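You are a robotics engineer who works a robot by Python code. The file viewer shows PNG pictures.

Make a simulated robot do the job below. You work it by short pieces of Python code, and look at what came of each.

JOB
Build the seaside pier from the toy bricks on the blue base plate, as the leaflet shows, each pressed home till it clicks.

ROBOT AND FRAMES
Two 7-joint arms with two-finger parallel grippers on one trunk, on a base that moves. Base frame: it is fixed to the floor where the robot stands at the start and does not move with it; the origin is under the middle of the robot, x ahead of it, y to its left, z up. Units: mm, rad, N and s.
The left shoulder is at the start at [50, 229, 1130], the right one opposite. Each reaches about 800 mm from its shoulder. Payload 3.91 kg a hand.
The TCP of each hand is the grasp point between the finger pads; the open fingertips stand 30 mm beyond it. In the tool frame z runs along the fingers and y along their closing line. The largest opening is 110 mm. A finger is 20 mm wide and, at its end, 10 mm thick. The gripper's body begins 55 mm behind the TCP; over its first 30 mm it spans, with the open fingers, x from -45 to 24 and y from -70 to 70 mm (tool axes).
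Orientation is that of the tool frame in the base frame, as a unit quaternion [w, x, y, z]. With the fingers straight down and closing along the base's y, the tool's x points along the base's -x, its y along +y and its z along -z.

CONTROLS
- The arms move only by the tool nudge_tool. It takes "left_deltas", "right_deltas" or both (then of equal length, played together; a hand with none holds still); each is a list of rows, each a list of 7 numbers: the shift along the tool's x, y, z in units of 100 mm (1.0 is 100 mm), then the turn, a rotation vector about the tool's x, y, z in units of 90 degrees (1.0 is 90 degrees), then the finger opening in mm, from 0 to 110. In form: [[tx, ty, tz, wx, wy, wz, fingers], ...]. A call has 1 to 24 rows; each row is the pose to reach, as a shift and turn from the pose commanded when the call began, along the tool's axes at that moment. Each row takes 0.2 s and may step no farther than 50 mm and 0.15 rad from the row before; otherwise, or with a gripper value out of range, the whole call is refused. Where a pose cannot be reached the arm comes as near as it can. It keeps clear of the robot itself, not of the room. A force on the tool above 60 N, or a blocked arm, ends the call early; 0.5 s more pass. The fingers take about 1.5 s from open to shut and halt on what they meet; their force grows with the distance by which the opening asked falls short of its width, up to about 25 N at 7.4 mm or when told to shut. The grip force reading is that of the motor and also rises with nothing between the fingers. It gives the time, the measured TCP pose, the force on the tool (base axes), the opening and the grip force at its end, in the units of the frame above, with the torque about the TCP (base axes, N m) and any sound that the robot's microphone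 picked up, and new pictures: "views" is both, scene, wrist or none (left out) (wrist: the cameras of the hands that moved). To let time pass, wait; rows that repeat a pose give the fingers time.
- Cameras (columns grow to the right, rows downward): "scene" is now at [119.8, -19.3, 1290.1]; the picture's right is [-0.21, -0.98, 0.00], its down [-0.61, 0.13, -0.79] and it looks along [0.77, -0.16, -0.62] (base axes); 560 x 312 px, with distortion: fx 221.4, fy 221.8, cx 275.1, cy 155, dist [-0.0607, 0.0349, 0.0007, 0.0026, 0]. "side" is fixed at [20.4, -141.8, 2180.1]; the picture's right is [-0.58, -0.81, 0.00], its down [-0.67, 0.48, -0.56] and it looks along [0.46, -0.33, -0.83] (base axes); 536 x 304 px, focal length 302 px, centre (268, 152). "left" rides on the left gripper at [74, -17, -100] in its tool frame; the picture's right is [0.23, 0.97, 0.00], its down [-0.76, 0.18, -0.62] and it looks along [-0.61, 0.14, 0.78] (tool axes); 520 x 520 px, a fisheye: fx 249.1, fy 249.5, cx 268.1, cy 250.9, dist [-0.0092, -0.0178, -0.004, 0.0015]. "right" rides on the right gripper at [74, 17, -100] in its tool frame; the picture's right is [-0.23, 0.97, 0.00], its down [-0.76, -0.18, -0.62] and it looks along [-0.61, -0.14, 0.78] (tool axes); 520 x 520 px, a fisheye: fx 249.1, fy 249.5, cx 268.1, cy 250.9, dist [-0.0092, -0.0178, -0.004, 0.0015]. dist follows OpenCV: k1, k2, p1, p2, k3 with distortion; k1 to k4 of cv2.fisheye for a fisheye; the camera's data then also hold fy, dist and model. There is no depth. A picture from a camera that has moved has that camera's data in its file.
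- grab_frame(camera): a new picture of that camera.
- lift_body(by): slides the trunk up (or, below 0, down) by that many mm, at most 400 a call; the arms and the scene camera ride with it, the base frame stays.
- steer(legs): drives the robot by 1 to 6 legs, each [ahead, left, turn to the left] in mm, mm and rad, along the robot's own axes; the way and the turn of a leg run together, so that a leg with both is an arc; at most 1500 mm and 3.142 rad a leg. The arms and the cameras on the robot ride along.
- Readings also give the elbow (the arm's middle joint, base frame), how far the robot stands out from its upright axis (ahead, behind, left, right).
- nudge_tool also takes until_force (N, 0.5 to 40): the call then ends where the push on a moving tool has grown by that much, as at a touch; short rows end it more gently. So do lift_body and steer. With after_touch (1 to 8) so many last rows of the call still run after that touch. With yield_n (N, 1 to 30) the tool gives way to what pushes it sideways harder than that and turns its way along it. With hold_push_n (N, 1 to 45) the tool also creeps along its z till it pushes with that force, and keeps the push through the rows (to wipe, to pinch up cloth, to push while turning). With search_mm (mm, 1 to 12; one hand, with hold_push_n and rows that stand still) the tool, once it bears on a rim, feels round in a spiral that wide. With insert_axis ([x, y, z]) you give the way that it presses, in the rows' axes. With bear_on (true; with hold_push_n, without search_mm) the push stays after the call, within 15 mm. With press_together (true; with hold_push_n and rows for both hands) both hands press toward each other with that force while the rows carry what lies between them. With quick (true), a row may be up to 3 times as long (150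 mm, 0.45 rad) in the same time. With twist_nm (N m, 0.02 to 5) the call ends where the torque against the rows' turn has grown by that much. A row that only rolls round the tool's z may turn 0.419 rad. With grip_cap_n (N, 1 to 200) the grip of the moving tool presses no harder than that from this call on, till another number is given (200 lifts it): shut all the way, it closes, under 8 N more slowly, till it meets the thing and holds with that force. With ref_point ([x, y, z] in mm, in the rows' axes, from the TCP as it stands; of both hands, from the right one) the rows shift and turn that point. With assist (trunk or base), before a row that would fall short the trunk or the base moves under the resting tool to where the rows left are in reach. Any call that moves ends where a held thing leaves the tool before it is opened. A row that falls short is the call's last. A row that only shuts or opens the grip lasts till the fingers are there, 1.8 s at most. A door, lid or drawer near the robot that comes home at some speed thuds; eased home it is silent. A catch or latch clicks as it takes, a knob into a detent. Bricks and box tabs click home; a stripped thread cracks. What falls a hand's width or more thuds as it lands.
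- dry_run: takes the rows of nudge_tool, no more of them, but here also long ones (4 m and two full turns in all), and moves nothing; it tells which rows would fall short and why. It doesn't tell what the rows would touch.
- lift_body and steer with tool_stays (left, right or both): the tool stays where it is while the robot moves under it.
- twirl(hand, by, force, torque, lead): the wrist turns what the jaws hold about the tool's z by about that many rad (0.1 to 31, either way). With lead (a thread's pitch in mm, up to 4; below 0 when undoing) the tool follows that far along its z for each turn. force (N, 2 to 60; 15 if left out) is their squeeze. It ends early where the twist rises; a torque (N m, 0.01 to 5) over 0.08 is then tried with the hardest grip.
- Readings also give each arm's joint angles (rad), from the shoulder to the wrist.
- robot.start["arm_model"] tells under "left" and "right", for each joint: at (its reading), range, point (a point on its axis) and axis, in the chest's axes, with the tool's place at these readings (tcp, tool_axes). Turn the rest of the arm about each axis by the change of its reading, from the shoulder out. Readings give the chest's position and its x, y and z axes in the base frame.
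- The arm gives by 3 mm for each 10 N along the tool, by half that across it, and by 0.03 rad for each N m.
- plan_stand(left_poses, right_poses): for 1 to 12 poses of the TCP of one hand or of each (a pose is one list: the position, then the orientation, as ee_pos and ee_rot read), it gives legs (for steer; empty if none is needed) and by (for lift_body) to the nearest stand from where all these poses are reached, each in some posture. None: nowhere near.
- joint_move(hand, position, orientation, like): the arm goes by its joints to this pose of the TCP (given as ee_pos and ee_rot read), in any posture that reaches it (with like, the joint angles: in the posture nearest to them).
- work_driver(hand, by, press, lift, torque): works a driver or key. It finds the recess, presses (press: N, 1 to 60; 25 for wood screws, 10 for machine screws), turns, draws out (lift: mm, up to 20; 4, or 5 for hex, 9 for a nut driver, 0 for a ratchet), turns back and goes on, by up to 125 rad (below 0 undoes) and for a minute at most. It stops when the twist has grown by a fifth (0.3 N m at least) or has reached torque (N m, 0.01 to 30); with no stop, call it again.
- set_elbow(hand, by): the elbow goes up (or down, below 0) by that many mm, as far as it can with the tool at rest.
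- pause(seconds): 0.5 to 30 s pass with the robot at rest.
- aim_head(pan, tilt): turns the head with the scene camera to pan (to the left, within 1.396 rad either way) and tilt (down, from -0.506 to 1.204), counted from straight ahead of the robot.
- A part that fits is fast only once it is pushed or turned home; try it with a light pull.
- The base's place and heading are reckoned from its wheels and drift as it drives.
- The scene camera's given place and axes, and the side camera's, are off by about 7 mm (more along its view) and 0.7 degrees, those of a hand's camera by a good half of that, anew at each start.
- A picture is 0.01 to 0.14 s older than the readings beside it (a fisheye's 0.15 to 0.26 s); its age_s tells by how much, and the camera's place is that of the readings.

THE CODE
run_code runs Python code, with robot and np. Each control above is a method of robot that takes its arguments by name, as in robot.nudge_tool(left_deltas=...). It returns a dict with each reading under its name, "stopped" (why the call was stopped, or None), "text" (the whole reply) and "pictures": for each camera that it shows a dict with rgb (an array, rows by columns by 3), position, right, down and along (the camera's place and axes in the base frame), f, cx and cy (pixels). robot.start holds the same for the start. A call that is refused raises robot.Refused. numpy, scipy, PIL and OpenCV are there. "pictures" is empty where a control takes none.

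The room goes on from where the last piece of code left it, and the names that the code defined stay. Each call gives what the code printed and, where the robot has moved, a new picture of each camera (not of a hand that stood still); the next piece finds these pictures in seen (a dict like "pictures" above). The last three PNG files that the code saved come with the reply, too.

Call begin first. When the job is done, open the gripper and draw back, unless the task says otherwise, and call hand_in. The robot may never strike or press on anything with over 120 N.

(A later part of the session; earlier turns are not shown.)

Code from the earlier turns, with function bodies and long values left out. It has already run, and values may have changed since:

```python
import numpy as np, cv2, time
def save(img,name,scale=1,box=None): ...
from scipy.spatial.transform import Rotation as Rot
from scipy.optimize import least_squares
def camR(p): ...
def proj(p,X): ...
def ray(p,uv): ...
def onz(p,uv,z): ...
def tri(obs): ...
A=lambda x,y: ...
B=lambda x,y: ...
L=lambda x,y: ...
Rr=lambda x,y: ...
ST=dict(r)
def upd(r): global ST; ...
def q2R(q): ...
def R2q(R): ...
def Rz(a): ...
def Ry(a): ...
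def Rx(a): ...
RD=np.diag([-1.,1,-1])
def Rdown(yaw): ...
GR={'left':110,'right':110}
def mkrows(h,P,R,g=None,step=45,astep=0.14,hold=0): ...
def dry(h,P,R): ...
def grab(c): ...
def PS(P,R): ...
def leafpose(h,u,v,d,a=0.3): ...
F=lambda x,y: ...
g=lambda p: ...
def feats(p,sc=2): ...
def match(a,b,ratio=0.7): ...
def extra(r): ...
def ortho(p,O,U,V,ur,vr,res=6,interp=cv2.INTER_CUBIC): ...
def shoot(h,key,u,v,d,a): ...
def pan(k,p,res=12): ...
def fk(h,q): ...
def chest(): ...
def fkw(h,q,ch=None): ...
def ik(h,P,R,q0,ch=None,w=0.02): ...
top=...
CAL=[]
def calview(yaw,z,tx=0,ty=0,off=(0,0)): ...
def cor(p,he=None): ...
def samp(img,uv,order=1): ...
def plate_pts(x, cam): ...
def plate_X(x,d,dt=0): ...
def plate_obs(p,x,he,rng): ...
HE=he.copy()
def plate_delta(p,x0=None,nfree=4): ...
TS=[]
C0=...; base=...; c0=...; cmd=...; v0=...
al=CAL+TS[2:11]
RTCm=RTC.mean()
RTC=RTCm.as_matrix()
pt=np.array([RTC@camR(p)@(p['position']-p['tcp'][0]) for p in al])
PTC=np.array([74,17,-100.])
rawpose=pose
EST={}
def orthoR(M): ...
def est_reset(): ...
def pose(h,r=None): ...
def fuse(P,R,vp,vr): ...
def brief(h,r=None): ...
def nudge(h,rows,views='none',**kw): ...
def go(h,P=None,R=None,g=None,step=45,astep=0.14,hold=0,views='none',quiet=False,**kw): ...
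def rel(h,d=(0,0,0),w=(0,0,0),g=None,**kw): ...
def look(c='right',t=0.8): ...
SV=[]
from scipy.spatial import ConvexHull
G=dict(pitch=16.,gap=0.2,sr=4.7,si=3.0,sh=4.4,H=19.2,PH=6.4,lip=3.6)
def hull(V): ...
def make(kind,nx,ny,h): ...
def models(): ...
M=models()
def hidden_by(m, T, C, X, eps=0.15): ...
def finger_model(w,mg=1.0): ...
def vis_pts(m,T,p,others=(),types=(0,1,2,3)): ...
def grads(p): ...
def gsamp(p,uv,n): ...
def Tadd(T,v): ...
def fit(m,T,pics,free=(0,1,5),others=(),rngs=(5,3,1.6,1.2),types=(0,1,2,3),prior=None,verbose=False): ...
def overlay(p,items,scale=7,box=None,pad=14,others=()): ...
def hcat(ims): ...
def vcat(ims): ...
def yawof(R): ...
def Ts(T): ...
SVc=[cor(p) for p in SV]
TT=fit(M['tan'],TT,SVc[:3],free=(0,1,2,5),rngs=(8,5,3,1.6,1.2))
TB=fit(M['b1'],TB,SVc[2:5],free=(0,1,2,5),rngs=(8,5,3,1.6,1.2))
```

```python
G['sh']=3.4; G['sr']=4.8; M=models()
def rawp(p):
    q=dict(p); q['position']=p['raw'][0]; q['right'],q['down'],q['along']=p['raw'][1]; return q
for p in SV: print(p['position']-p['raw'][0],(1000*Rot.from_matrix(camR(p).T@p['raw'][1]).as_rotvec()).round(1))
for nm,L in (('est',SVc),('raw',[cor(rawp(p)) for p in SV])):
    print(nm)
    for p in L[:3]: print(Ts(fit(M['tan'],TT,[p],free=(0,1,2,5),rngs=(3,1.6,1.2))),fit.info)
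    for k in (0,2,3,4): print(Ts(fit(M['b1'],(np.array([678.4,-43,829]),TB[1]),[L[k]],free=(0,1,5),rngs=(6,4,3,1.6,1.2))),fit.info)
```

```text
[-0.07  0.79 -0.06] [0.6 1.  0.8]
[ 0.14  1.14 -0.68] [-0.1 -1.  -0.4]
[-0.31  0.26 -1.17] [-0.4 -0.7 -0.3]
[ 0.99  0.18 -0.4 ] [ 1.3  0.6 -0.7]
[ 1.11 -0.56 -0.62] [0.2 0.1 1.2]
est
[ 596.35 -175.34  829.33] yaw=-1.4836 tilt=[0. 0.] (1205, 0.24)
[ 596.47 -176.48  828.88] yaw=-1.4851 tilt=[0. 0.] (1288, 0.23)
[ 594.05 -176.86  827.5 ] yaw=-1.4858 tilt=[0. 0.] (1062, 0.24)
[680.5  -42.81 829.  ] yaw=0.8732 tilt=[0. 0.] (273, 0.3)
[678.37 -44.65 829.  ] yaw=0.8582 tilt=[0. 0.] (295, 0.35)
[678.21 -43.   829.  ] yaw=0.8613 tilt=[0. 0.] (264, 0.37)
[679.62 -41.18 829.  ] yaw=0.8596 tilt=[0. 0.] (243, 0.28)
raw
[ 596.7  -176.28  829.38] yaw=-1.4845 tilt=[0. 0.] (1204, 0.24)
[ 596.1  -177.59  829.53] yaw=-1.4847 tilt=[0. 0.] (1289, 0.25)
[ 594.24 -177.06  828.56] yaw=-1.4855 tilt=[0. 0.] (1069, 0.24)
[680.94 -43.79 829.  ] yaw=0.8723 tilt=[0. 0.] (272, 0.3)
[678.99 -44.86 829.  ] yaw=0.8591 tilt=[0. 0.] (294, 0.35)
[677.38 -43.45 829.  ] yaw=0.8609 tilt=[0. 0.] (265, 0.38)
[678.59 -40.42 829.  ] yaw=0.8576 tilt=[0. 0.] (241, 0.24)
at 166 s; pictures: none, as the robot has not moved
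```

```python
TP0=(np.array([794.7,-509.3,821.5]),Rz(-0.085-np.pi/2))
PN=[]
for p in CAL:
    q=cor(p); T=fit(M['base'],TP0,[q],free=(0,1,2,5),rngs=(4,3,1.6)); T=fit(M['base'],T,[q],free=range(6),rngs=(1.6,1.2,1.2)); PN.append(T); print(Ts(T),fit.info)
save(overlay(cor(CAL[1]),[(M['base'],PN[1])],7),'a.png')
save(overlay(cor(CAL[5]),[(M['base'],PN[5])],7),'b.png')
save(overlay(cor(CAL[13]),[(M['base'],PN[13])],6),'c.png')
```

```text
[ 793.84 -508.87  823.4 ] yaw=-1.6476 tilt=[-3.6 -3.3] (1896, 0.38)
[ 791.84 -508.75  824.7 ] yaw=-1.6514 tilt=[ 3.1 -7.4] (1658, 0.29)
[ 793.46 -510.47  824.57] yaw=-1.6503 tilt=[ 3.5 -5.2] (1808, 0.3)
[ 792.62 -509.81  824.46] yaw=-1.6534 tilt=[ 3.8 -4.2] (1617, 0.3)
[ 793.47 -508.02  823.19] yaw=-1.6486 tilt=[-3.8 -5.6] (1653, 0.23)
[ 792.29 -509.51  822.94] yaw=-1.6495 tilt=[ 1.1 -5.8] (1698, 0.31)
[ 794.25 -509.08  824.59] yaw=-1.6493 tilt=[ 5.  -3.8] (1839, 0.29)
[ 793.88 -509.74  825.33] yaw=-1.6491 tilt=[ 9.5 -4.5] (1671, 0.31)
[ 793.47 -511.17  824.27] yaw=-1.6520 tilt=[ 0.4 -9.4] (1793, 0.31)
[ 794.93 -511.44  824.6 ] yaw=-1.6510 tilt=[11.7  5.5] (1845, 0.39)
[ 795.6  -510.82  825.06] yaw=-1.6526 tilt=[-6.3  1.5] (1829, 0.29)
[ 792.51 -510.99  824.36] yaw=-1.6502 tilt=[10.4  1.8] (1734, 0.29)
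[ 794.73 -507.27  824.36] yaw=-1.6502 tilt=[ 2.8 -3.3] (1883, 0.25)
[ 794.84 -507.94  824.11] yaw=-1.6512 tilt=[3.8 9.5] (1823, 0.29)
[ 795.08 -508.19  824.01] yaw=-1.6515 tilt=[2.4 3.4] (1706, 0.3)
[ 795.1  -508.21  823.68] yaw=-1.6522 tilt=[-2.8  8.4] (1815, 0.29)
[ 794.01 -506.82  824.79] yaw=-1.6507 tilt=[-0.8 -5.1] (1684, 0.27)
at 166 s; pictures: a.png, b.png, c.png
```

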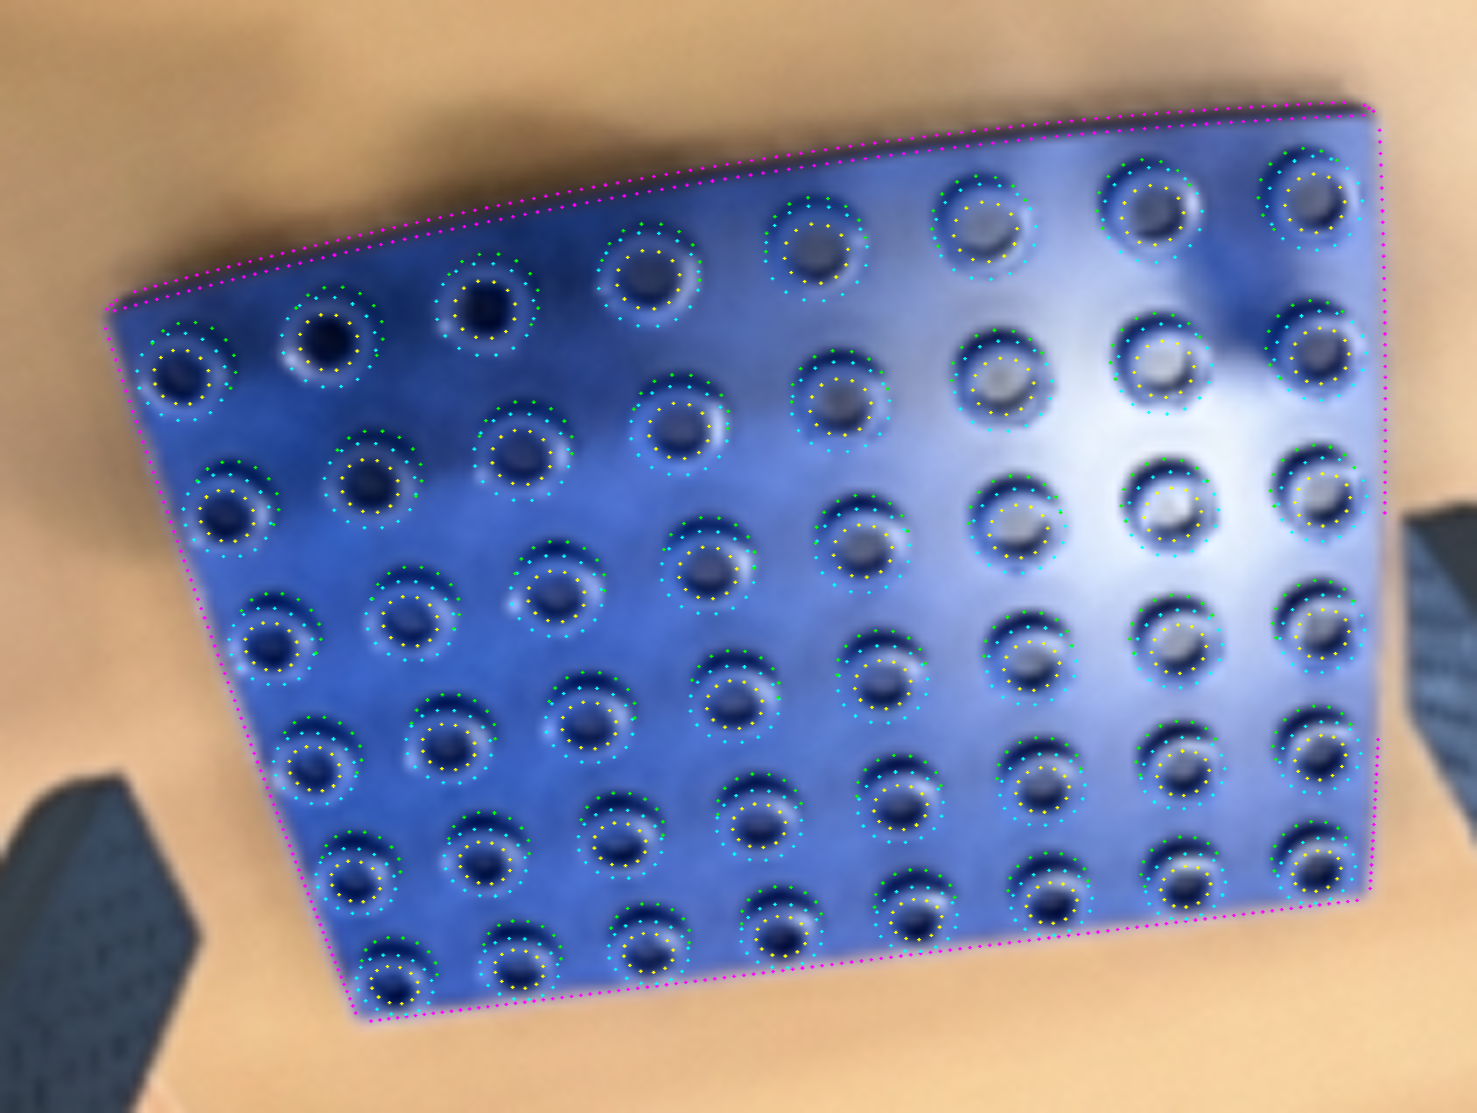

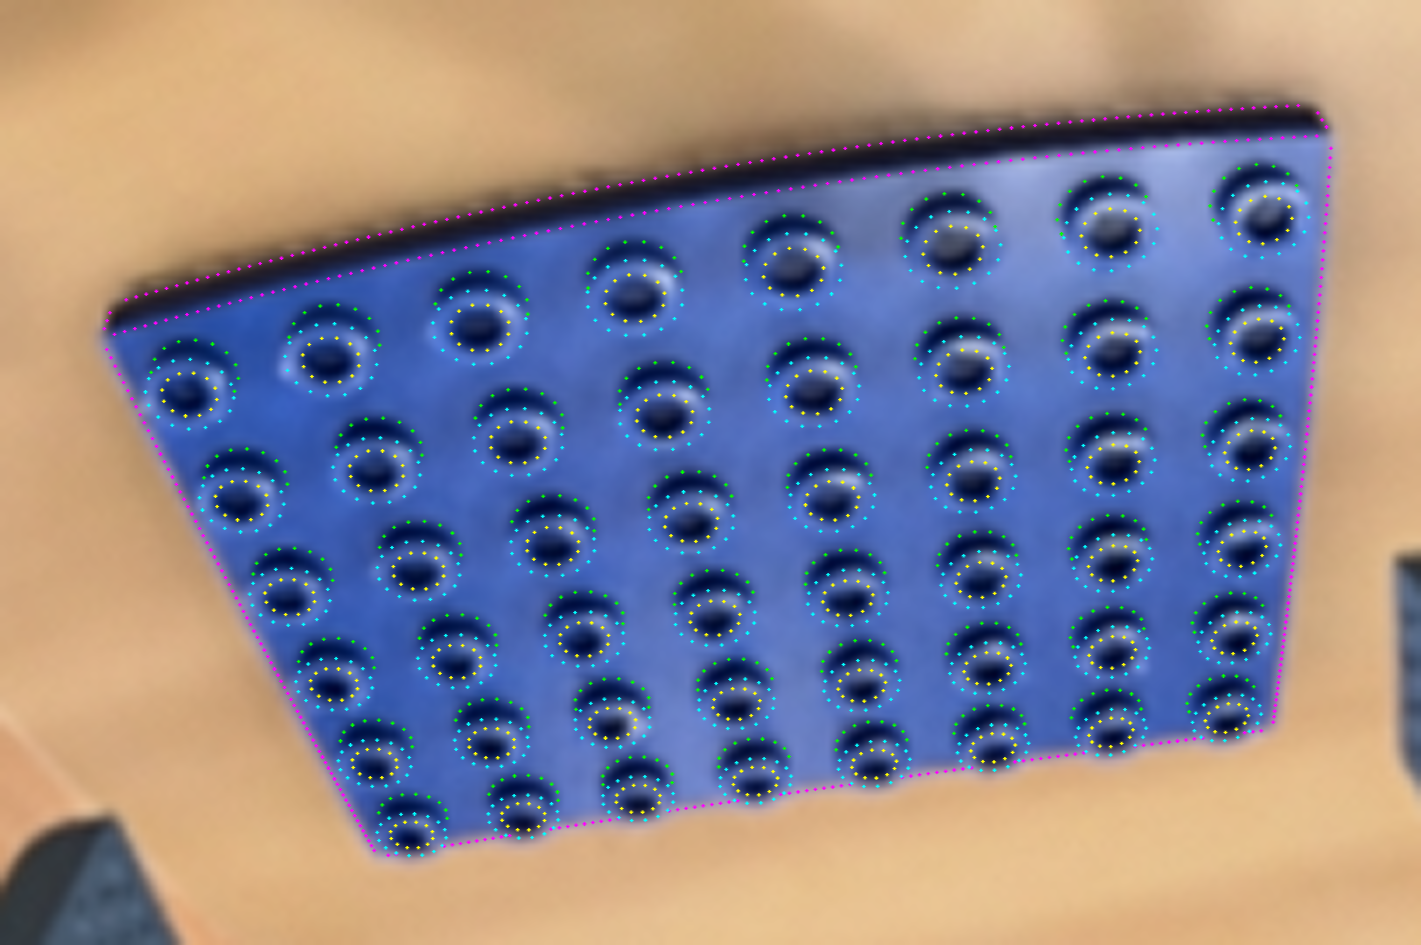

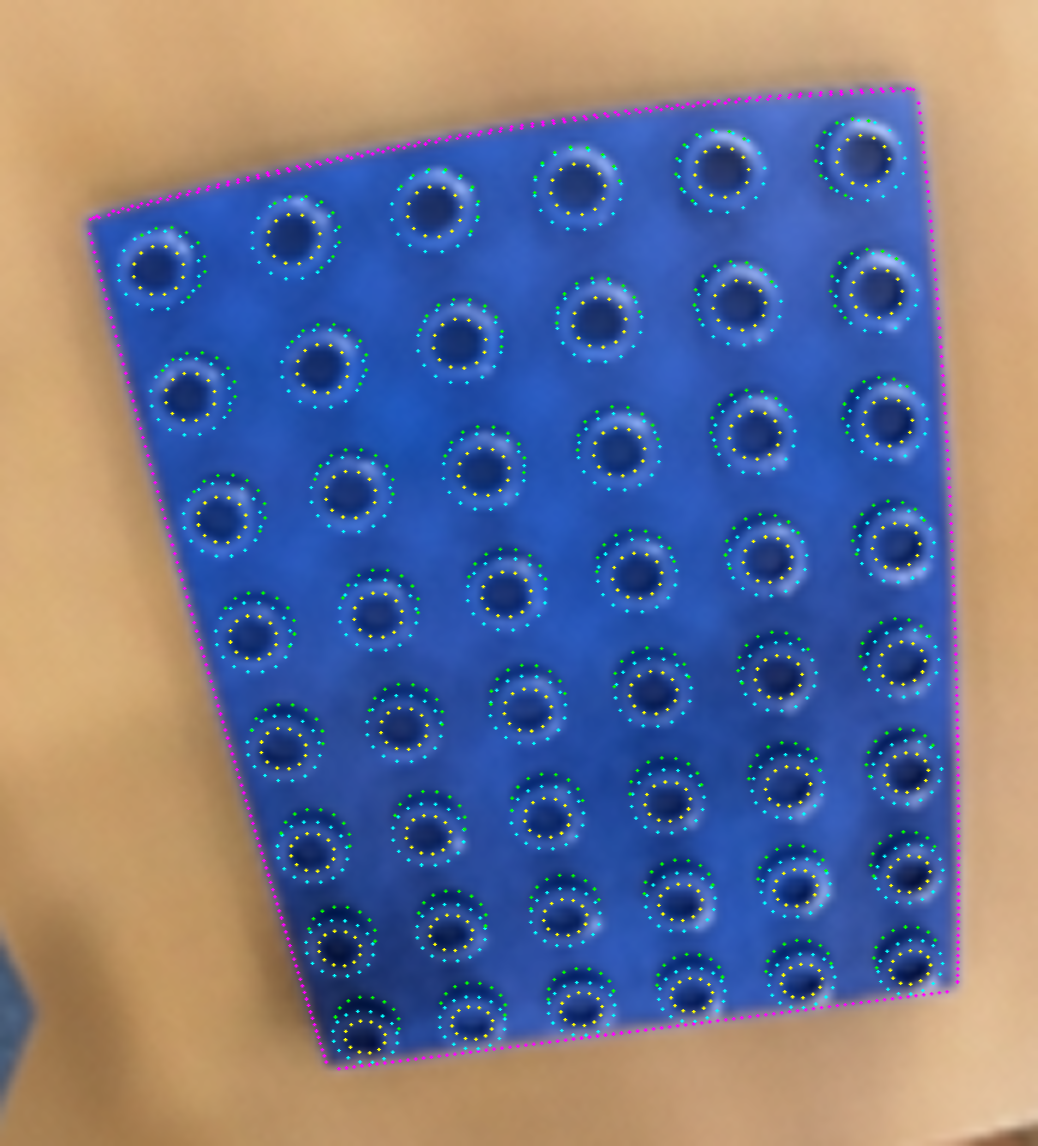

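```python
def corr(m,T,p,rng=1.2,others=(),types=(0,1,2,3)):
    L,D,ty=vis_pts(m,T,p,others,types)
    uv=proj(p,L@T[1].T+T[0]); t=proj(p,(L+.1*D)@T[1].T+T[0])-uv; n=np.c_[t[:,1],-t[:,0]]; n/=np.linalg.norm(n,axis=1)[:,None]+1e-12
    ts=np.arange(-rng,rng+.01,.1); S=gsamp(p,uv[:,None]+ts[None,:,None]*n[:,None],n[:,None])
    k=S.argmax(1); ok=(k>0)&(k<len(ts)-1)&(S.max(1)>3); w=np.sqrt(np.minimum(S.max(1),25)/25)
    return L[ok],D[ok],(uv+n*ts[k][:,None])[ok],n[ok],w[ok],ty[ok]
views=CAL+[rawp(p) for p in SV]
OBJ=dict(base=(np.array([794.,-509.3,824.3]),Rz(-1.6505)),tan=(np.array([596.,-176.5,829]),Rz(-1.485)),b1=(np.array([679.,-43,829]),Rz(0.86)),roof=(np.array([777,38.,829]),Rz(0.63)))
items=[]
for k in range(17): items.append((k,'base',corr(M['base'],PN[k],cor(CAL[k]))))
for k,nm in [(17,'tan'),(18,'tan'),(19,'tan'),(17,'b1'),(19,'b1'),(20,'b1'),(21,'b1'),(17,'roof'),(20,'roof'),(21,'roof')]:
    q=cor(views[k]); T=fit(M[nm],OBJ[nm],[q],free=(0,1,5),rngs=(8,6,4,3,1.6)); T=fit(M[nm],T,[q],free=(0,1,2,5),rngs=(1.6,1.2)); print(k,nm,Ts(T),fit.info)
    items.append((k,nm,corr(M[nm],T,q)))
names=list(OBJ)
def shapeL(m,L,D,ty,sp):
    L=L.copy(); rad=np.c_[D[:,1],-D[:,0]]
    L[:,2]+=np.isin(ty,(1,2))*sp[0]
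    for t in(1,2,3): L[ty==t,:2]+=rad[ty==t]*sp[t]
    e=ty==0
    L[e,0]+=sp[4]*np.sign(L[e,0])*(np.abs(L[e,0])>m['a']-.01); L[e,1]+=sp[4]*np.sign(L[e,1])*(np.abs(L[e,1])>m['b']-.01)
    return L*(1+sp[5]/100)
from scipy.sparse import lil_matrix
def bundle(fixscale=True):
    nv=len(views); n0=6+6+4*len(names)
    def f(v):
        rs=[]
        for k,nm,(L,D,uv,n,w,ty) in items:
            o=v[12+4*names.index(nm):][:4]; T=Tadd(OBJ[nm],np.r_[o[:3],0,0,o[3]/100])
            pv=v[n0+6*k:][:6]; q=cor(views[k],np.r_[v[:3]+pv[:3],(v[3:6]+pv[3:])/1000])
            rs.append(0.6*w*((proj(q,shapeL(M[nm],L,D,ty,v[6:12])@T[1].T+T[0])-uv)*n).sum(1))
        r=np.concatenate(rs); r=np.sign(r)*0.3*np.sqrt(np.log1p((r/0.3)**2))
        return np.r_[r,(v[n0:].reshape(-1,6)/[.7,.7,.7,1.2,1.2,1.2]).ravel(),v[11]*(100 if fixscale else .1)]
    v0=np.zeros(n0+6*nv); v0[:3]=HE[:3]; v0[3:6]=HE[3:]*1000
    r=least_squares(f,v0,max_nfev=15); v=r.x
    print('HE',v[:6],'shape',v[6:12],'cost',r.cost); print(np.sqrt(np.diag(np.linalg.inv(r.jac.T@r.jac)))[:12])
    out={}
    for i,nm in enumerate(names):
        o=v[12+4*i:][:4]; out[nm]=Tadd(OBJ[nm],np.r_[o[:3],0,0,o[3]/100]); print(nm,Ts(out[nm]))
    return v,out,v[n0:].reshape(-1,6)
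v1,o1,pv=bundle(True); print(pv)
v2,o2,pv2=bundle(False)
```

```text
17 tan [ 596.7  -176.28  829.38] yaw=-1.4844 tilt=[0. 0.] (1210, 0.25)
18 tan [ 596.1  -177.59  829.51] yaw=-1.4846 tilt=[0. 0.] (1276, 0.24)
19 tan [ 594.24 -177.05  828.58] yaw=-1.4855 tilt=[0. 0.] (1057, 0.23)
17 b1 [682.78 -39.89 820.17] yaw=0.8801 tilt=[0. 0.] (294, 0.31)
19 b1 [681.69 -45.   822.58] yaw=0.8579 tilt=[0. 0.] (291, 0.23)
20 b1 [677.57 -44.4  822.58] yaw=0.8585 tilt=[0. 0.] (288, 0.21)
21 b1 [678.37 -39.33 825.98] yaw=0.8569 tilt=[0. 0.] (258, 0.17)
17 roof [781.4   51.42 828.86] yaw=0.6377 tilt=[0. 0.] (726, 0.34)
20 roof [777.17  52.03 829.06] yaw=0.6378 tilt=[0. 0.] (692, 0.24)
21 roof [779.11  55.58 828.58] yaw=0.6338 tilt=[0. 0.] (670, 0.25)
HE [ 2.1  -2.76  2.65  9.39 -4.25  7.44] shape [ 0.6  -0.13 -0.3  -0.3  -0.29  0.  ] cost 586.4222613843444
[0.37 0.78 0.86 1.05 2.16 2.31 0.07 0.02 0.02 0.03 0.03 0.01]
base [ 794.76 -509.29  820.67] yaw=-1.6357 tilt=[0. 0.]
tan [ 597.96 -177.16  826.05] yaw=-1.4691 tilt=[0. 0.]
b1 [679.95 -44.1  825.34] yaw=0.8755 tilt=[0. 0.]
roof [777.95  52.21 825.66] yaw=0.6522 tilt=[0. 0.]
[[-0.15 -0.   -0.64 -0.25  0.46 -0.64]
 [-0.04  0.97  0.79  0.77 -0.05  0.73]
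 [ 1.43 -0.76 -0.48 -0.26 -0.51 -0.29]
 [ 0.01  0.42  0.3   0.15 -0.31  0.99]
 [-0.43  0.6  -0.85  0.26  0.56 -0.17]
 [ 0.51  0.35 -0.26  0.17 -0.22 -0.39]
 [-0.13 -0.26  0.   -0.02  0.3  -0.44]
 [-0.15 -0.92  0.05 -0.37  0.46 -0.15]
 [-0.81  0.41  0.43 -0.1   0.3   0.23]
 [ 0.39  0.01  0.25  0.31 -0.14 -0.01]
 [ 0.02 -0.29  0.55 -0.11 -0.16  0.03]
 [-0.02 -0.23 -0.06  0.38  0.13 -0.39]
 [-1.01  0.32  0.06  0.43  0.47 -0.23]
 [ 0.22  0.17  0.05 -0.34 -0.21 -0.31]
 [ 0.16 -0.4  -0.04 -0.37 -0.28 -0.12]
 [ 0.72  0.04 -0.57 -0.38 -0.76  0.65]
 [-0.79 -0.51  0.36 -0.18  0.22  0.29]
 [ 0.93 -0.42 -0.36 -0.46 -0.83 -0.25]
 [ 0.54  0.12  0.29  0.26 -0.36 -0.28]
 [-0.21 -0.17 -0.53 -0.47  0.11  0.67]
 [ 0.    0.12  0.02  0.05  0.29 -0.31]
 [-1.19  0.44  0.64  0.54  0.55  0.4 ]]
HE [ 2.11 -2.71  2.46  9.4  -4.24  7.44] shape [ 0.6  -0.13 -0.3  -0.3  -0.29  0.1 ] cost 586.3830745878613
[0.37 0.8  1.09 1.05 2.16 2.31 0.07 0.02 0.02 0.03 0.03 0.35]
base [ 794.77 -509.29  820.67] yaw=-1.6357 tilt=[0. 0.]
tan [ 597.87 -177.22  826.  ] yaw=-1.4691 tilt=[0. 0.]
b1 [679.92 -44.05 825.34] yaw=0.8755 tilt=[0. 0.]
roof [778.01  52.34 825.64] yaw=0.6522 tilt=[0. 0.]
at 166 s; pictures: none, as the robot has not moved
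```

```python
HE=np.r_[v1[:3],v1[3:6]/1000]; G.update(sh=3.9,sr=4.6,si=2.75,gap=0.6); M=models()
SVc=[cor(p) for p in SV]; ZT=825.7
TP=o1['base']; POS={k:o1[k] for k in('tan','b1','roof')}
guess=dict(b2=(590,-33,0.95),teal=(586,51,-0.9),r1=(688,36,-1.95-np.pi+np.pi/2*0),r2=(750,-208,0.11-np.pi/2),win=(741,-80,-0.85),white=(860,-128,-1.69),yel=(851,57,0),black=(657,89,0),orange=(712,-163,0))
guess['r1']=(688,36,np.pi-0.38)
use=dict(b2=(0,1,2),teal=(1,2),r1=(2,3,4),r2=(0,1,4),win=(1,3,4),white=(0,4),yel=(3,4),black=(0,3),orange=(0,1,4))
for k,(x_,y_,a) in guess.items():
    T=(np.array([x_,y_,ZT]),Rz(a)); T=fit(M[k],T,[SVc[i] for i in use[k]],free=(0,1) if M[k]['kind']=='round' else (0,1,5),rngs=(8,8,6,4,3,1.6,1.2)); POS[k]=T; print(k,Ts(T),fit.info)
save(overlay(SVc[4],[(M[k],POS[k]) for k in POS],4,box=(130,20,500,280)),'a.png')
save(overlay(SVc[2],[(M[k],POS[k]) for k in POS],4,box=(60,40,460,300)),'b.png')
p=SVc[4]; im=cv2.resize(p['rgb'][150:330,90:470],None,fx=4,fy=4,interpolation=cv2.INTER_CUBIC)
for sg in(1,-1):
    for X in [(10,55,30),(-10,55,30),(10,65,30),(10,55,0),(-10,55,0),(10,55,-30),(-10,55,-30)]:
        uv=proj(p,p['tcp'][0]+p['tcp'][1]@(np.array(X)*[1,sg,1]))[0]; cv2.circle(im,(int((uv[0]-90+.5)*4),int((uv[1]-150+.5)*4)),3,(255,0,0),-1)
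save(im,'c.png')
```

```text
b2 [590.49 -34.56 825.7 ] yaw=1.0044 tilt=[0. 0.] (835, 0.3)
teal [593.94  45.16 825.7 ] yaw=-0.7939 tilt=[0. 0.] (877, 0.23)
r1 [686.83  36.32 825.7 ] yaw=2.7588 tilt=[0. 0.] (1098, 0.31)
r2 [ 750.61 -203.56  825.7 ] yaw=-1.3923 tilt=[0. 0.] (1151, 0.3)
win [741.76 -80.17 825.7 ] yaw=-0.8298 tilt=[0. 0.] (869, 0.21)
white [ 868.01 -133.35  825.7 ] yaw=-1.7782 tilt=[0. 0.] (826, 0.3)
yel [857.8   58.22 825.7 ] yaw=0.0014 tilt=[0. 0.] (360, 0.26)
black [656.26 100.   825.7 ] yaw=0.0000 tilt=[0. 0.] (211, 0.3)
orange [ 717.87 -162.38  825.7 ] yaw=0.0000 tilt=[0. 0.] (328, 0.29)
at 166 s; pictures: a.png, b.png, c.png
```

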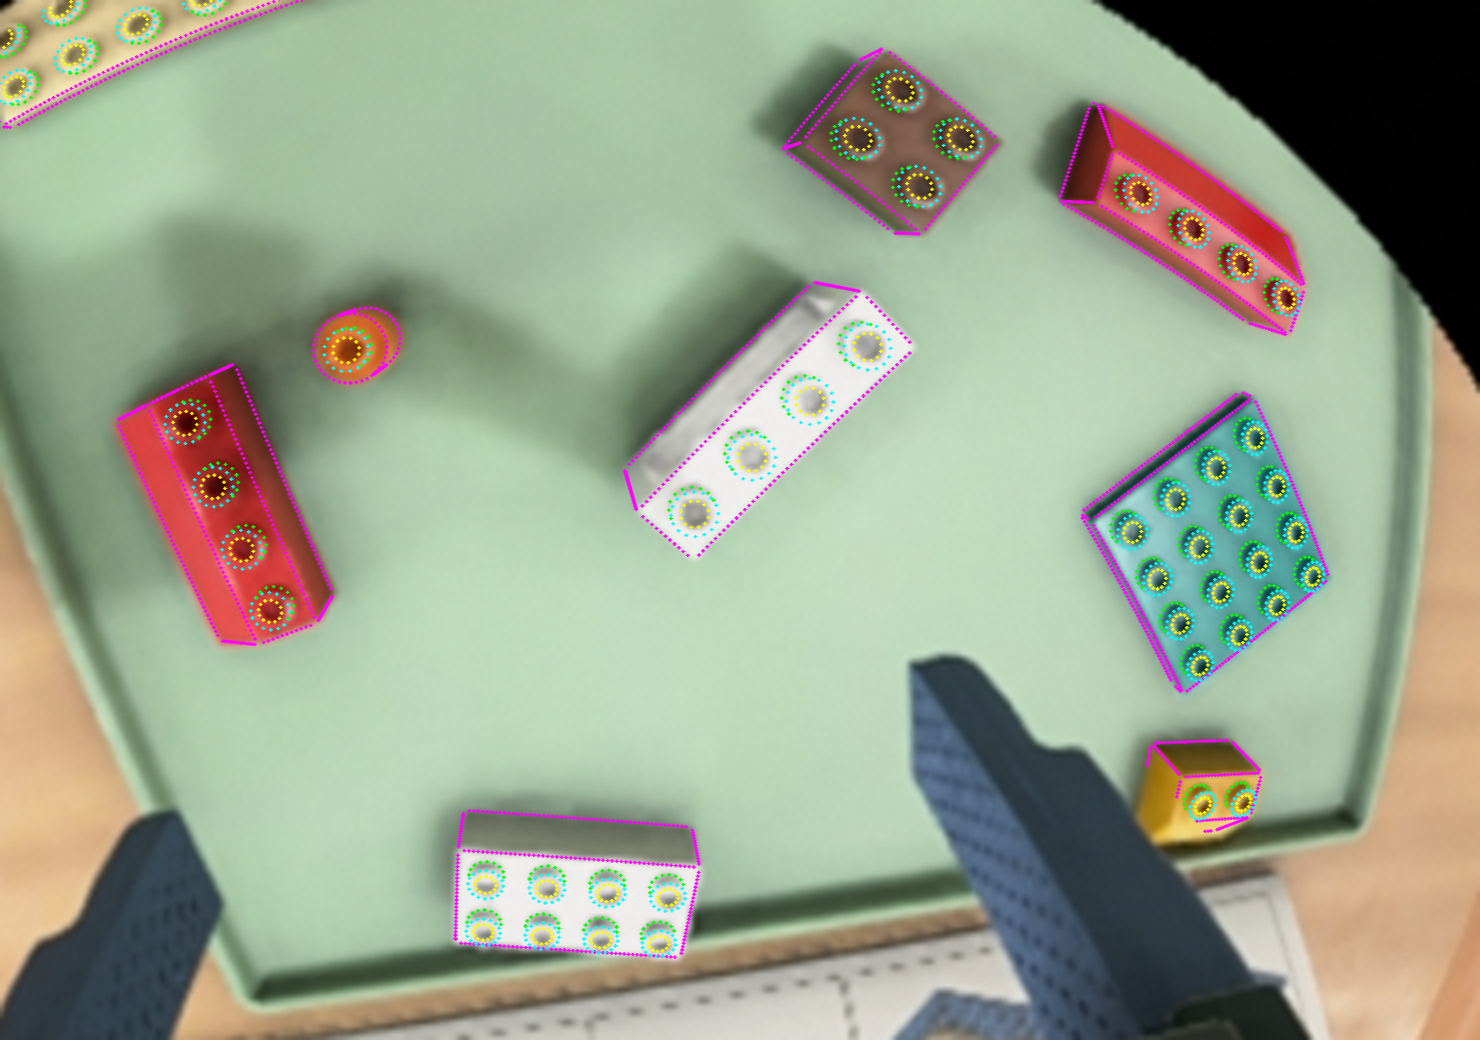

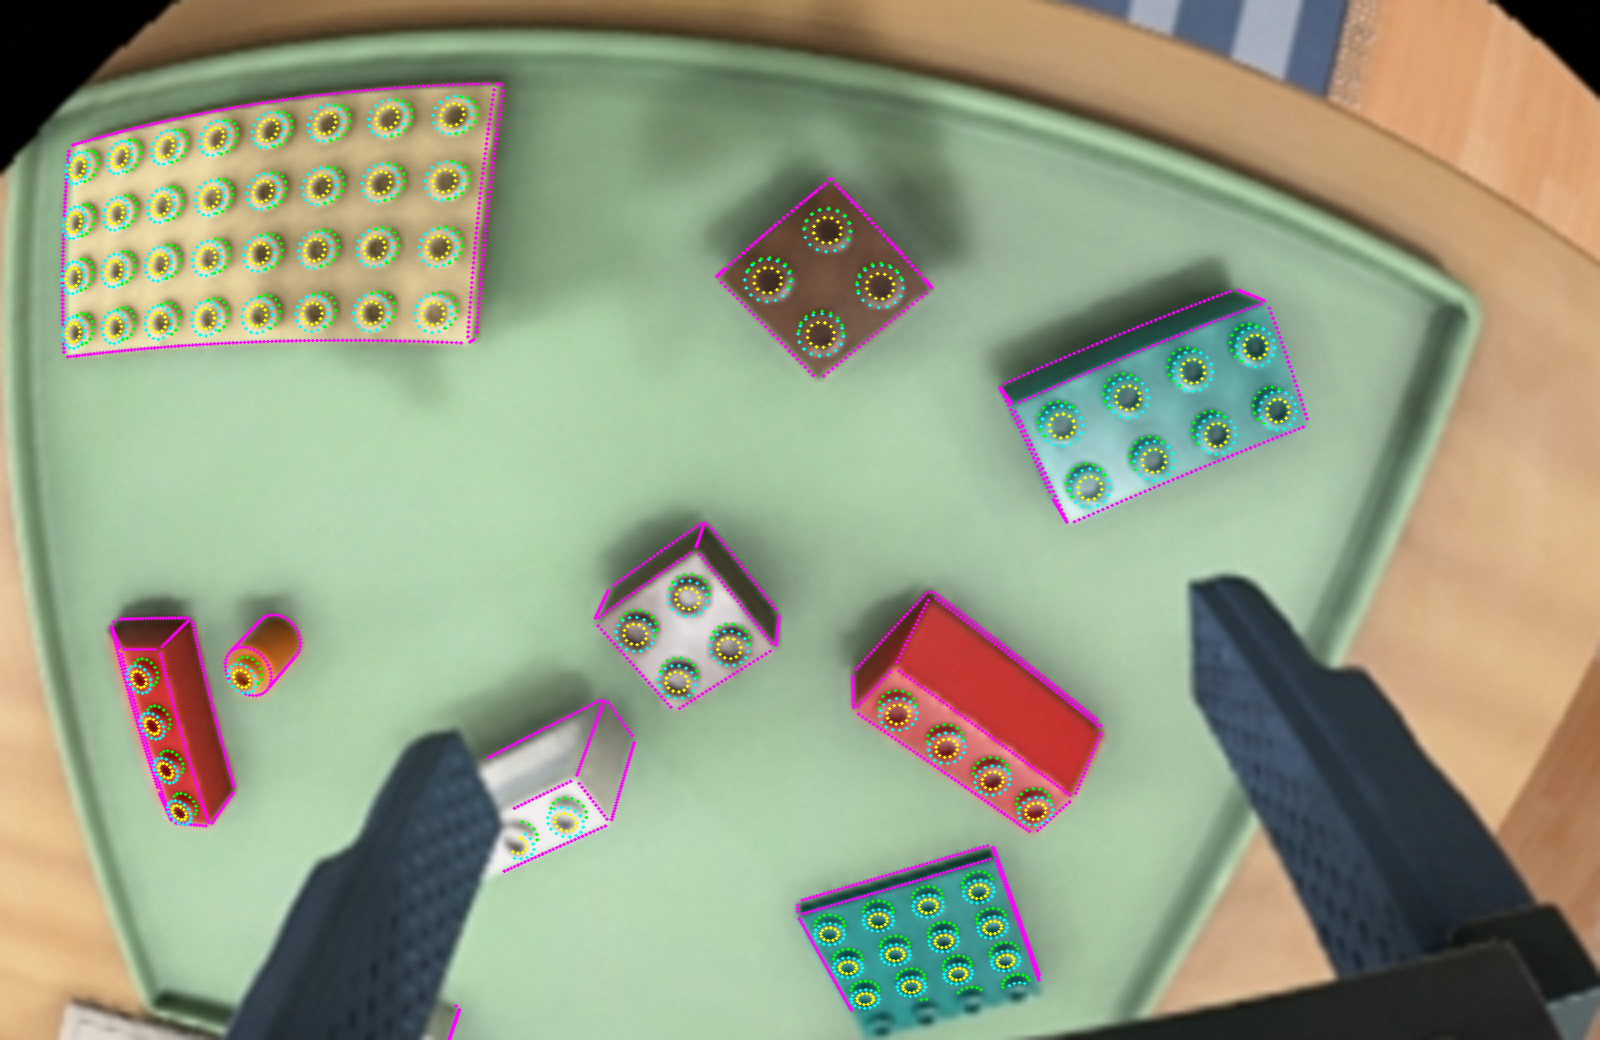

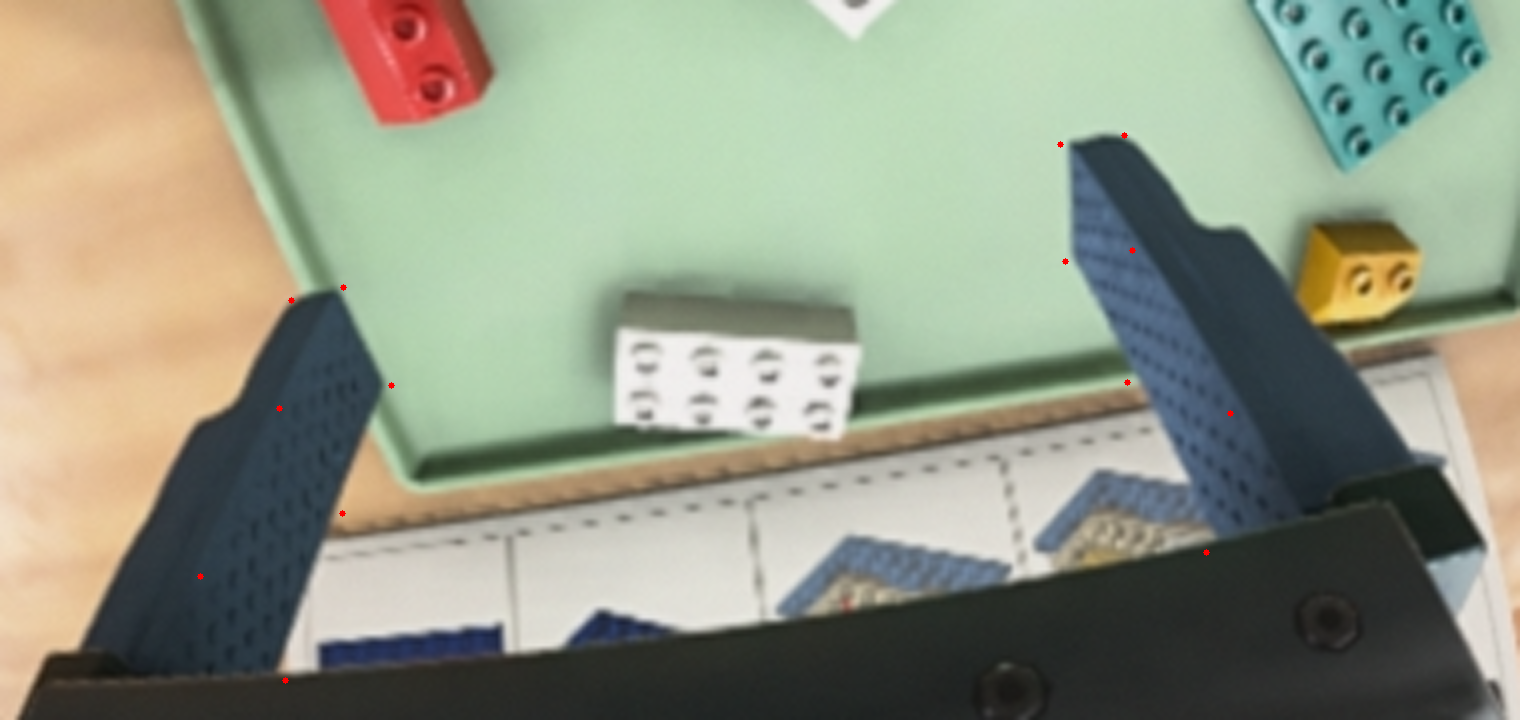

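```python
p=SVc[4]; Pt,Rt=p['tcp']
for (u,v) in [(1072,143),(1130,140),(1160,170),(1200,225),(1240,230),(1340,345),(1415,465),(1300,505)]:
    d=Rt.T@ray(p,((u+.5)/4-.5+90,(v+.5)/4-.5+150))[0]; c=Rt.T@(p['position']-Pt); print(c+d*(9-c[0])/d[0])
go('right',[668,-130,900],Rdown(0.1),g=40,hold=3); look()
go('right',[668,-130,863],Rdown(0.1)); p=look(); print(brief('right'))
rows=mkrows('right',[668,-130,851],None,step=0.6)
r=nudge('right',rows,until_force=3); print(brief('right'),extra(r))
r=upd(robot.pause(seconds=1)); print(brief('right'),extra(r)); p=look(t=0); print(p['tcp'][0])
rel('right',(0,0,60))
```

```text
[ 9.   57.37 31.72]
[ 9.   65.97 30.1 ]
[ 9.   66.71 20.01]
[ 9.   66.22  4.76]
[ 9.   70.85  2.3 ]
[  9.    72.19 -22.2 ]
[  9.    71.31 -40.84]
[  9.    57.39 -42.23]
right t=166.8 read=[ 668.2 -129.4  899.5] est=[ 668. -130.  900.] z=[0.0, 0.0, -1.0] yaw=0.100 F=[ 0.3 -0.4  0.8] w=40.7 gf=0.2 stop=None []
right t=168.3 read=[ 667.9 -130.8  862.1] est=[ 668. -130.  863.] z=[0.0, 0.0, -1.0] yaw=0.100 F=[ 0.   0.  -0.6] w=40.7 gf=0.1 stop=None []
right t=169.1 read=[ 668.  -130.9  862.6] est=[ 667.96 -130.16  863.18] z=[0.0, 0.0, -1.0] yaw=0.101 F=[0.1 0.5 0.1] w=40.7 gf=0.0 stop=None
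right t=172.8 read=[ 668.8 -129.8  856. ] est=[ 668.8 -129.8  856. ] z=[-0.0, 0.002, -1.0] yaw=0.102 F=[ 0.5 -0.8  0.6] w=40.7 gf=0.1 stop=stopped in row 16 (right hand): the force on the tool changed by as much as was asked; the commanded pose now lies on the row's line, as far along as the tool got ["stopped in row 16 (right hand): the force on the tool changed by as much as was asked; the commanded pose now lies on the row's line, as far along as the tool got"]
right t=173.8 read=[ 668.9 -129.8  856. ] est=[ 668.8 -129.8  856. ] z=[-0.0, 0.002, -1.0] yaw=0.102 F=[ 0.4  0.  -0.7] w=40.7 gf=0.1 stop=None []
[ 668.47 -130.31  856.1 ]
right t=174.8 read=[ 667.9 -130.3  915.4] est=[ 668.47 -130.31  916.1 ] z=[0.002, 0.001, -1.0] yaw=0.102 F=[-0.6 -0.2 -0.2] w=40.7 gf=0.1 stop=None []
at 175 s; pictures: scene, right, side
```

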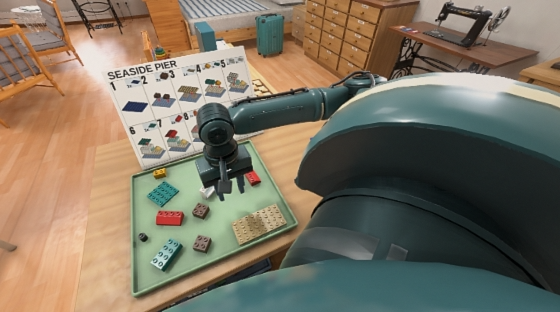

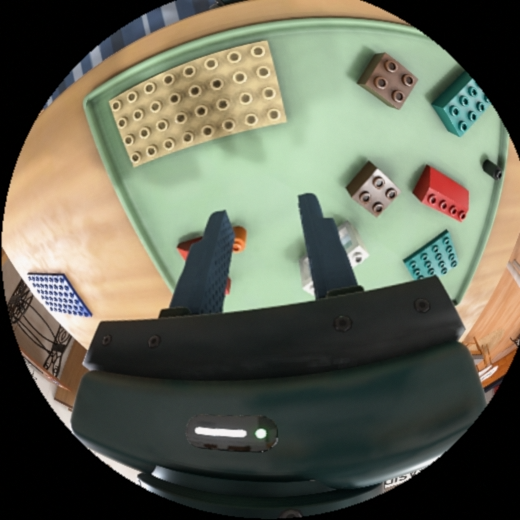

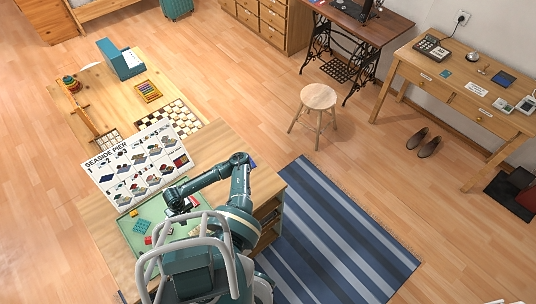

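```python
H='right'
def ptsW(m,T): return m['pts']@T[1].T+T[0]
def clearance(P,R,w,skip=(),extra_items=None):
    out=[]
    it={k:(M[k],T) for k,T in POS.items()}; it['base']=(M['base'],TP)
    for k,(m,T) in it.items():
        if k in skip: continue
        X=(ptsW(m,T)-P)@R; X[:,1]=np.abs(X[:,1]); d=[]
        for lo,hi in [((-10,w/2,2),(10,w/2+11.5,30)),((-10,w/2,-55),(10,w/2+17.5,4)),((-45,0,-90),(24,72,-53))]:
            d.append(np.linalg.norm(np.maximum(0,np.maximum(np.array(lo)-X,X-np.array(hi))),axis=1).min())
        out.append((round(float(min(d)),1),k))
    return sorted(out)[:3]
def oth(k): return [(M[j],POS[j]) for j in POS if j!=k]
def freeof(k): return (0,1) if M[k]['kind']=='round' else (0,1,5)
def wrap(a,c=0): return (a-c+np.pi)%(2*np.pi)-np.pi+c
GRASP={}
def grasp_pose(k):
    gq=GRASP[k]; T=POS[k]; yaw=yawof(T[1])+gq['dyaw']
    return T[0]+T[1]@np.array([gq.get('dx',0),gq.get('dy',0),30+gq['tip']]),Rdown(yaw)
def safe(P,R):
    t=dry(H,P,R)
    if 'every row' not in t: raise RuntimeError(t)
def approach(k,high=70):
    gq=GRASP[k]; P,R=grasp_pose(k); print('clearance',clearance(P,R,gq['open'],skip=(k,)))
    p0,R0=pose(H); zc=max(P[2]+high,930)
    if p0[2]<zc-1: go(H,[p0[0],p0[1],zc],R0,quiet=True)
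    safe([P[0],P[1],zc],R); go(H,[P[0],P[1],max(zc,min(p0[2],960))],R,quiet=True)
    go(H,P+[0,0,high],R,quiet=True); p1=cor(look())
    POS[k]=fit(M[k],POS[k],[p1],free=freeof(k),others=oth(k),rngs=(4,3,1.6,1.2)); print(Ts(POS[k]),fit.info)
    P,R=grasp_pose(k); safe(P,R); go(H,P+[0,0,gq.get('pre',35)],R,g=gq['open'],hold=5,quiet=True); p2=cor(look())
    POS[k]=fit(M[k],POS[k],[p1,p2],free=freeof(k),others=oth(k),rngs=(3,1.6,1.2)); print(Ts(POS[k]),fit.info,brief(H),ST['right_joint angles'])
    save(hcat([overlay(p,[(M[k],POS[k])],5,pad=30,others=oth(k)) for p in(p1,p2)]),'a.png')
GRASP['b1']=dict(dyaw=-np.pi/2,tip=6.5,open=44)
approach('b1')
```

```text
clearance [(13.7, 'r1'), (29.7, 'win'), (50.7, 'b2')]
[680.44 -43.26 825.34] yaw=0.8742 tilt=[0. 0.] (299, 0.19)
[680.16 -43.14 825.34] yaw=0.8731 tilt=[0. 0.] (601, 0.27) right t=180.0 read=[679.9 -42.3 897. ] est=[680.07 -42.83 896.69] z=[-0.001, 0.003, -1.0] yaw=-0.698 F=[-0.4 -0.5  0.2] w=43.8 gf=0.1 stop=None [0.852, 0.785, -1.073, 1.908, 1.098, -1.674, 2.25]
at 180 s; pictures: scene, right, side, a.png
```

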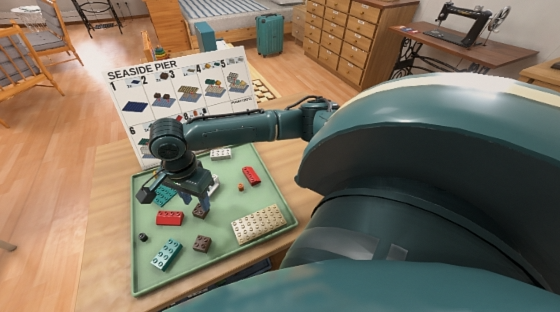

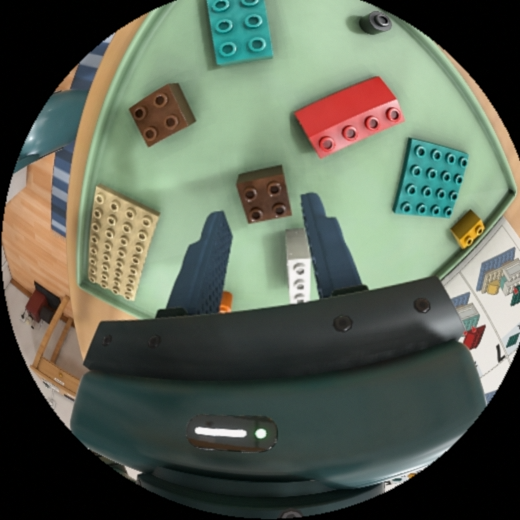

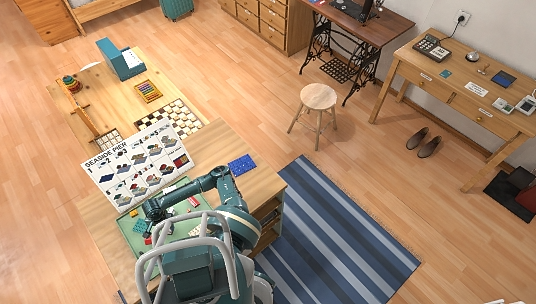

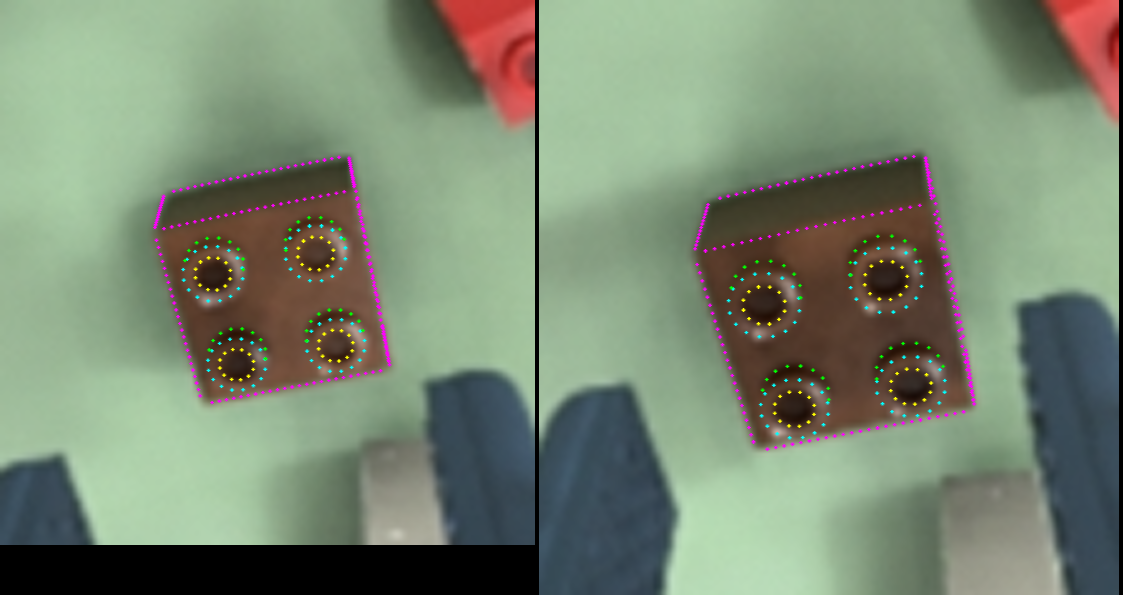

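```python
HELD={}
def tool2w(Tt,tcp): return (tcp[0]+tcp[1]@Tt[0],tcp[1]@Tt[1])
def w2tool(T,tcp): return (tcp[1].T@(T[0]-tcp[0]),tcp[1].T@T[1])
def hs(Tt): return f"inhand {Tt[0]} yaw={yawof(RD@Tt[1]):.4f} tilt={np.round((RD@Tt[1])[:2,2]*1000,1)}"
def grip(g,**kw):
    GR[H]=g; r=nudge(H,[[0,0,0,0,0,0,g]]*2,**kw); return r
def grasp(k,lift=70,cap=None):
    P,R=grasp_pose(k)
    r=go(H,P,R,step=8,until_force=6,quiet=True)
    if r['stopped']: return False
    r=grip(0,**({'grip_cap_n':cap} if cap else {})); p=cor(look(t=1.0)); print(brief(H),extra(r))
    T=fit(M[k],POS[k],[p],free=freeof(k),others=oth(k),rngs=(4,3,1.6,1.2)); Tt=w2tool(T,p['tcp']); print(hs(Tt),fit.info)
    rel(H,(0,0,8),step=4,quiet=True); rel(H,(0,0,lift-8),step=25,quiet=True); p2=cor(look()); print(brief(H))
    T2=fit(M[k],tool2w(Tt,p2['tcp']),[p2],free=freeof(k),rngs=(3,1.6,1.2)); print(hs(w2tool(T2,p2['tcp'])),fit.info)
    T3=fit(M[k],T2,[p2],free=(0,1,2,3,4) if M[k]['kind']=='round' else range(6),rngs=(1.6,1.2,1.2)); print('6dof',hs(w2tool(T3,p2['tcp'])),fit.info)
    HELD.update(k=k,T=w2tool(T2,p2['tcp']),pics=[p,p2]); del POS[k]
    save(hcat([overlay(p,[(M[k],T)],6,pad=20),overlay(p2,[(M[k],T2)],6,pad=20)]),'a.png')
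    return True
grasp('b1')
```

```text
right t=183.9 read=[680.7 -43.1 859.6] est=[680.26 -43.64 861.28] z=[-0.002, 0.002, -1.0] yaw=-0.698 F=[-0.6 -0.9  0.4] w=30.5 gf=25.1 stop=None []
inhand [ 0.41  0.01 35.94] yaw=1.5748 tilt=[-2.6  0.5] (229, 0.19)
right t=186.7 read=[681.  -43.6 932. ] est=[680.12 -43.97 931.44] z=[-0.002, -0.0, -1.0] yaw=-0.699 F=[1.  0.6 0.6] w=30.5 gf=25.4 stop=None
inhand [ 0.39  0.06 35.94] yaw=1.5741 tilt=[-2.6  0.5] (232, 0.22)
6dof inhand [ 0.17 -0.19 36.03] yaw=1.5677 tilt=[-11.2  12.1] (235, 0.2)
at 187 s; pictures: scene, right, side, a.png
```

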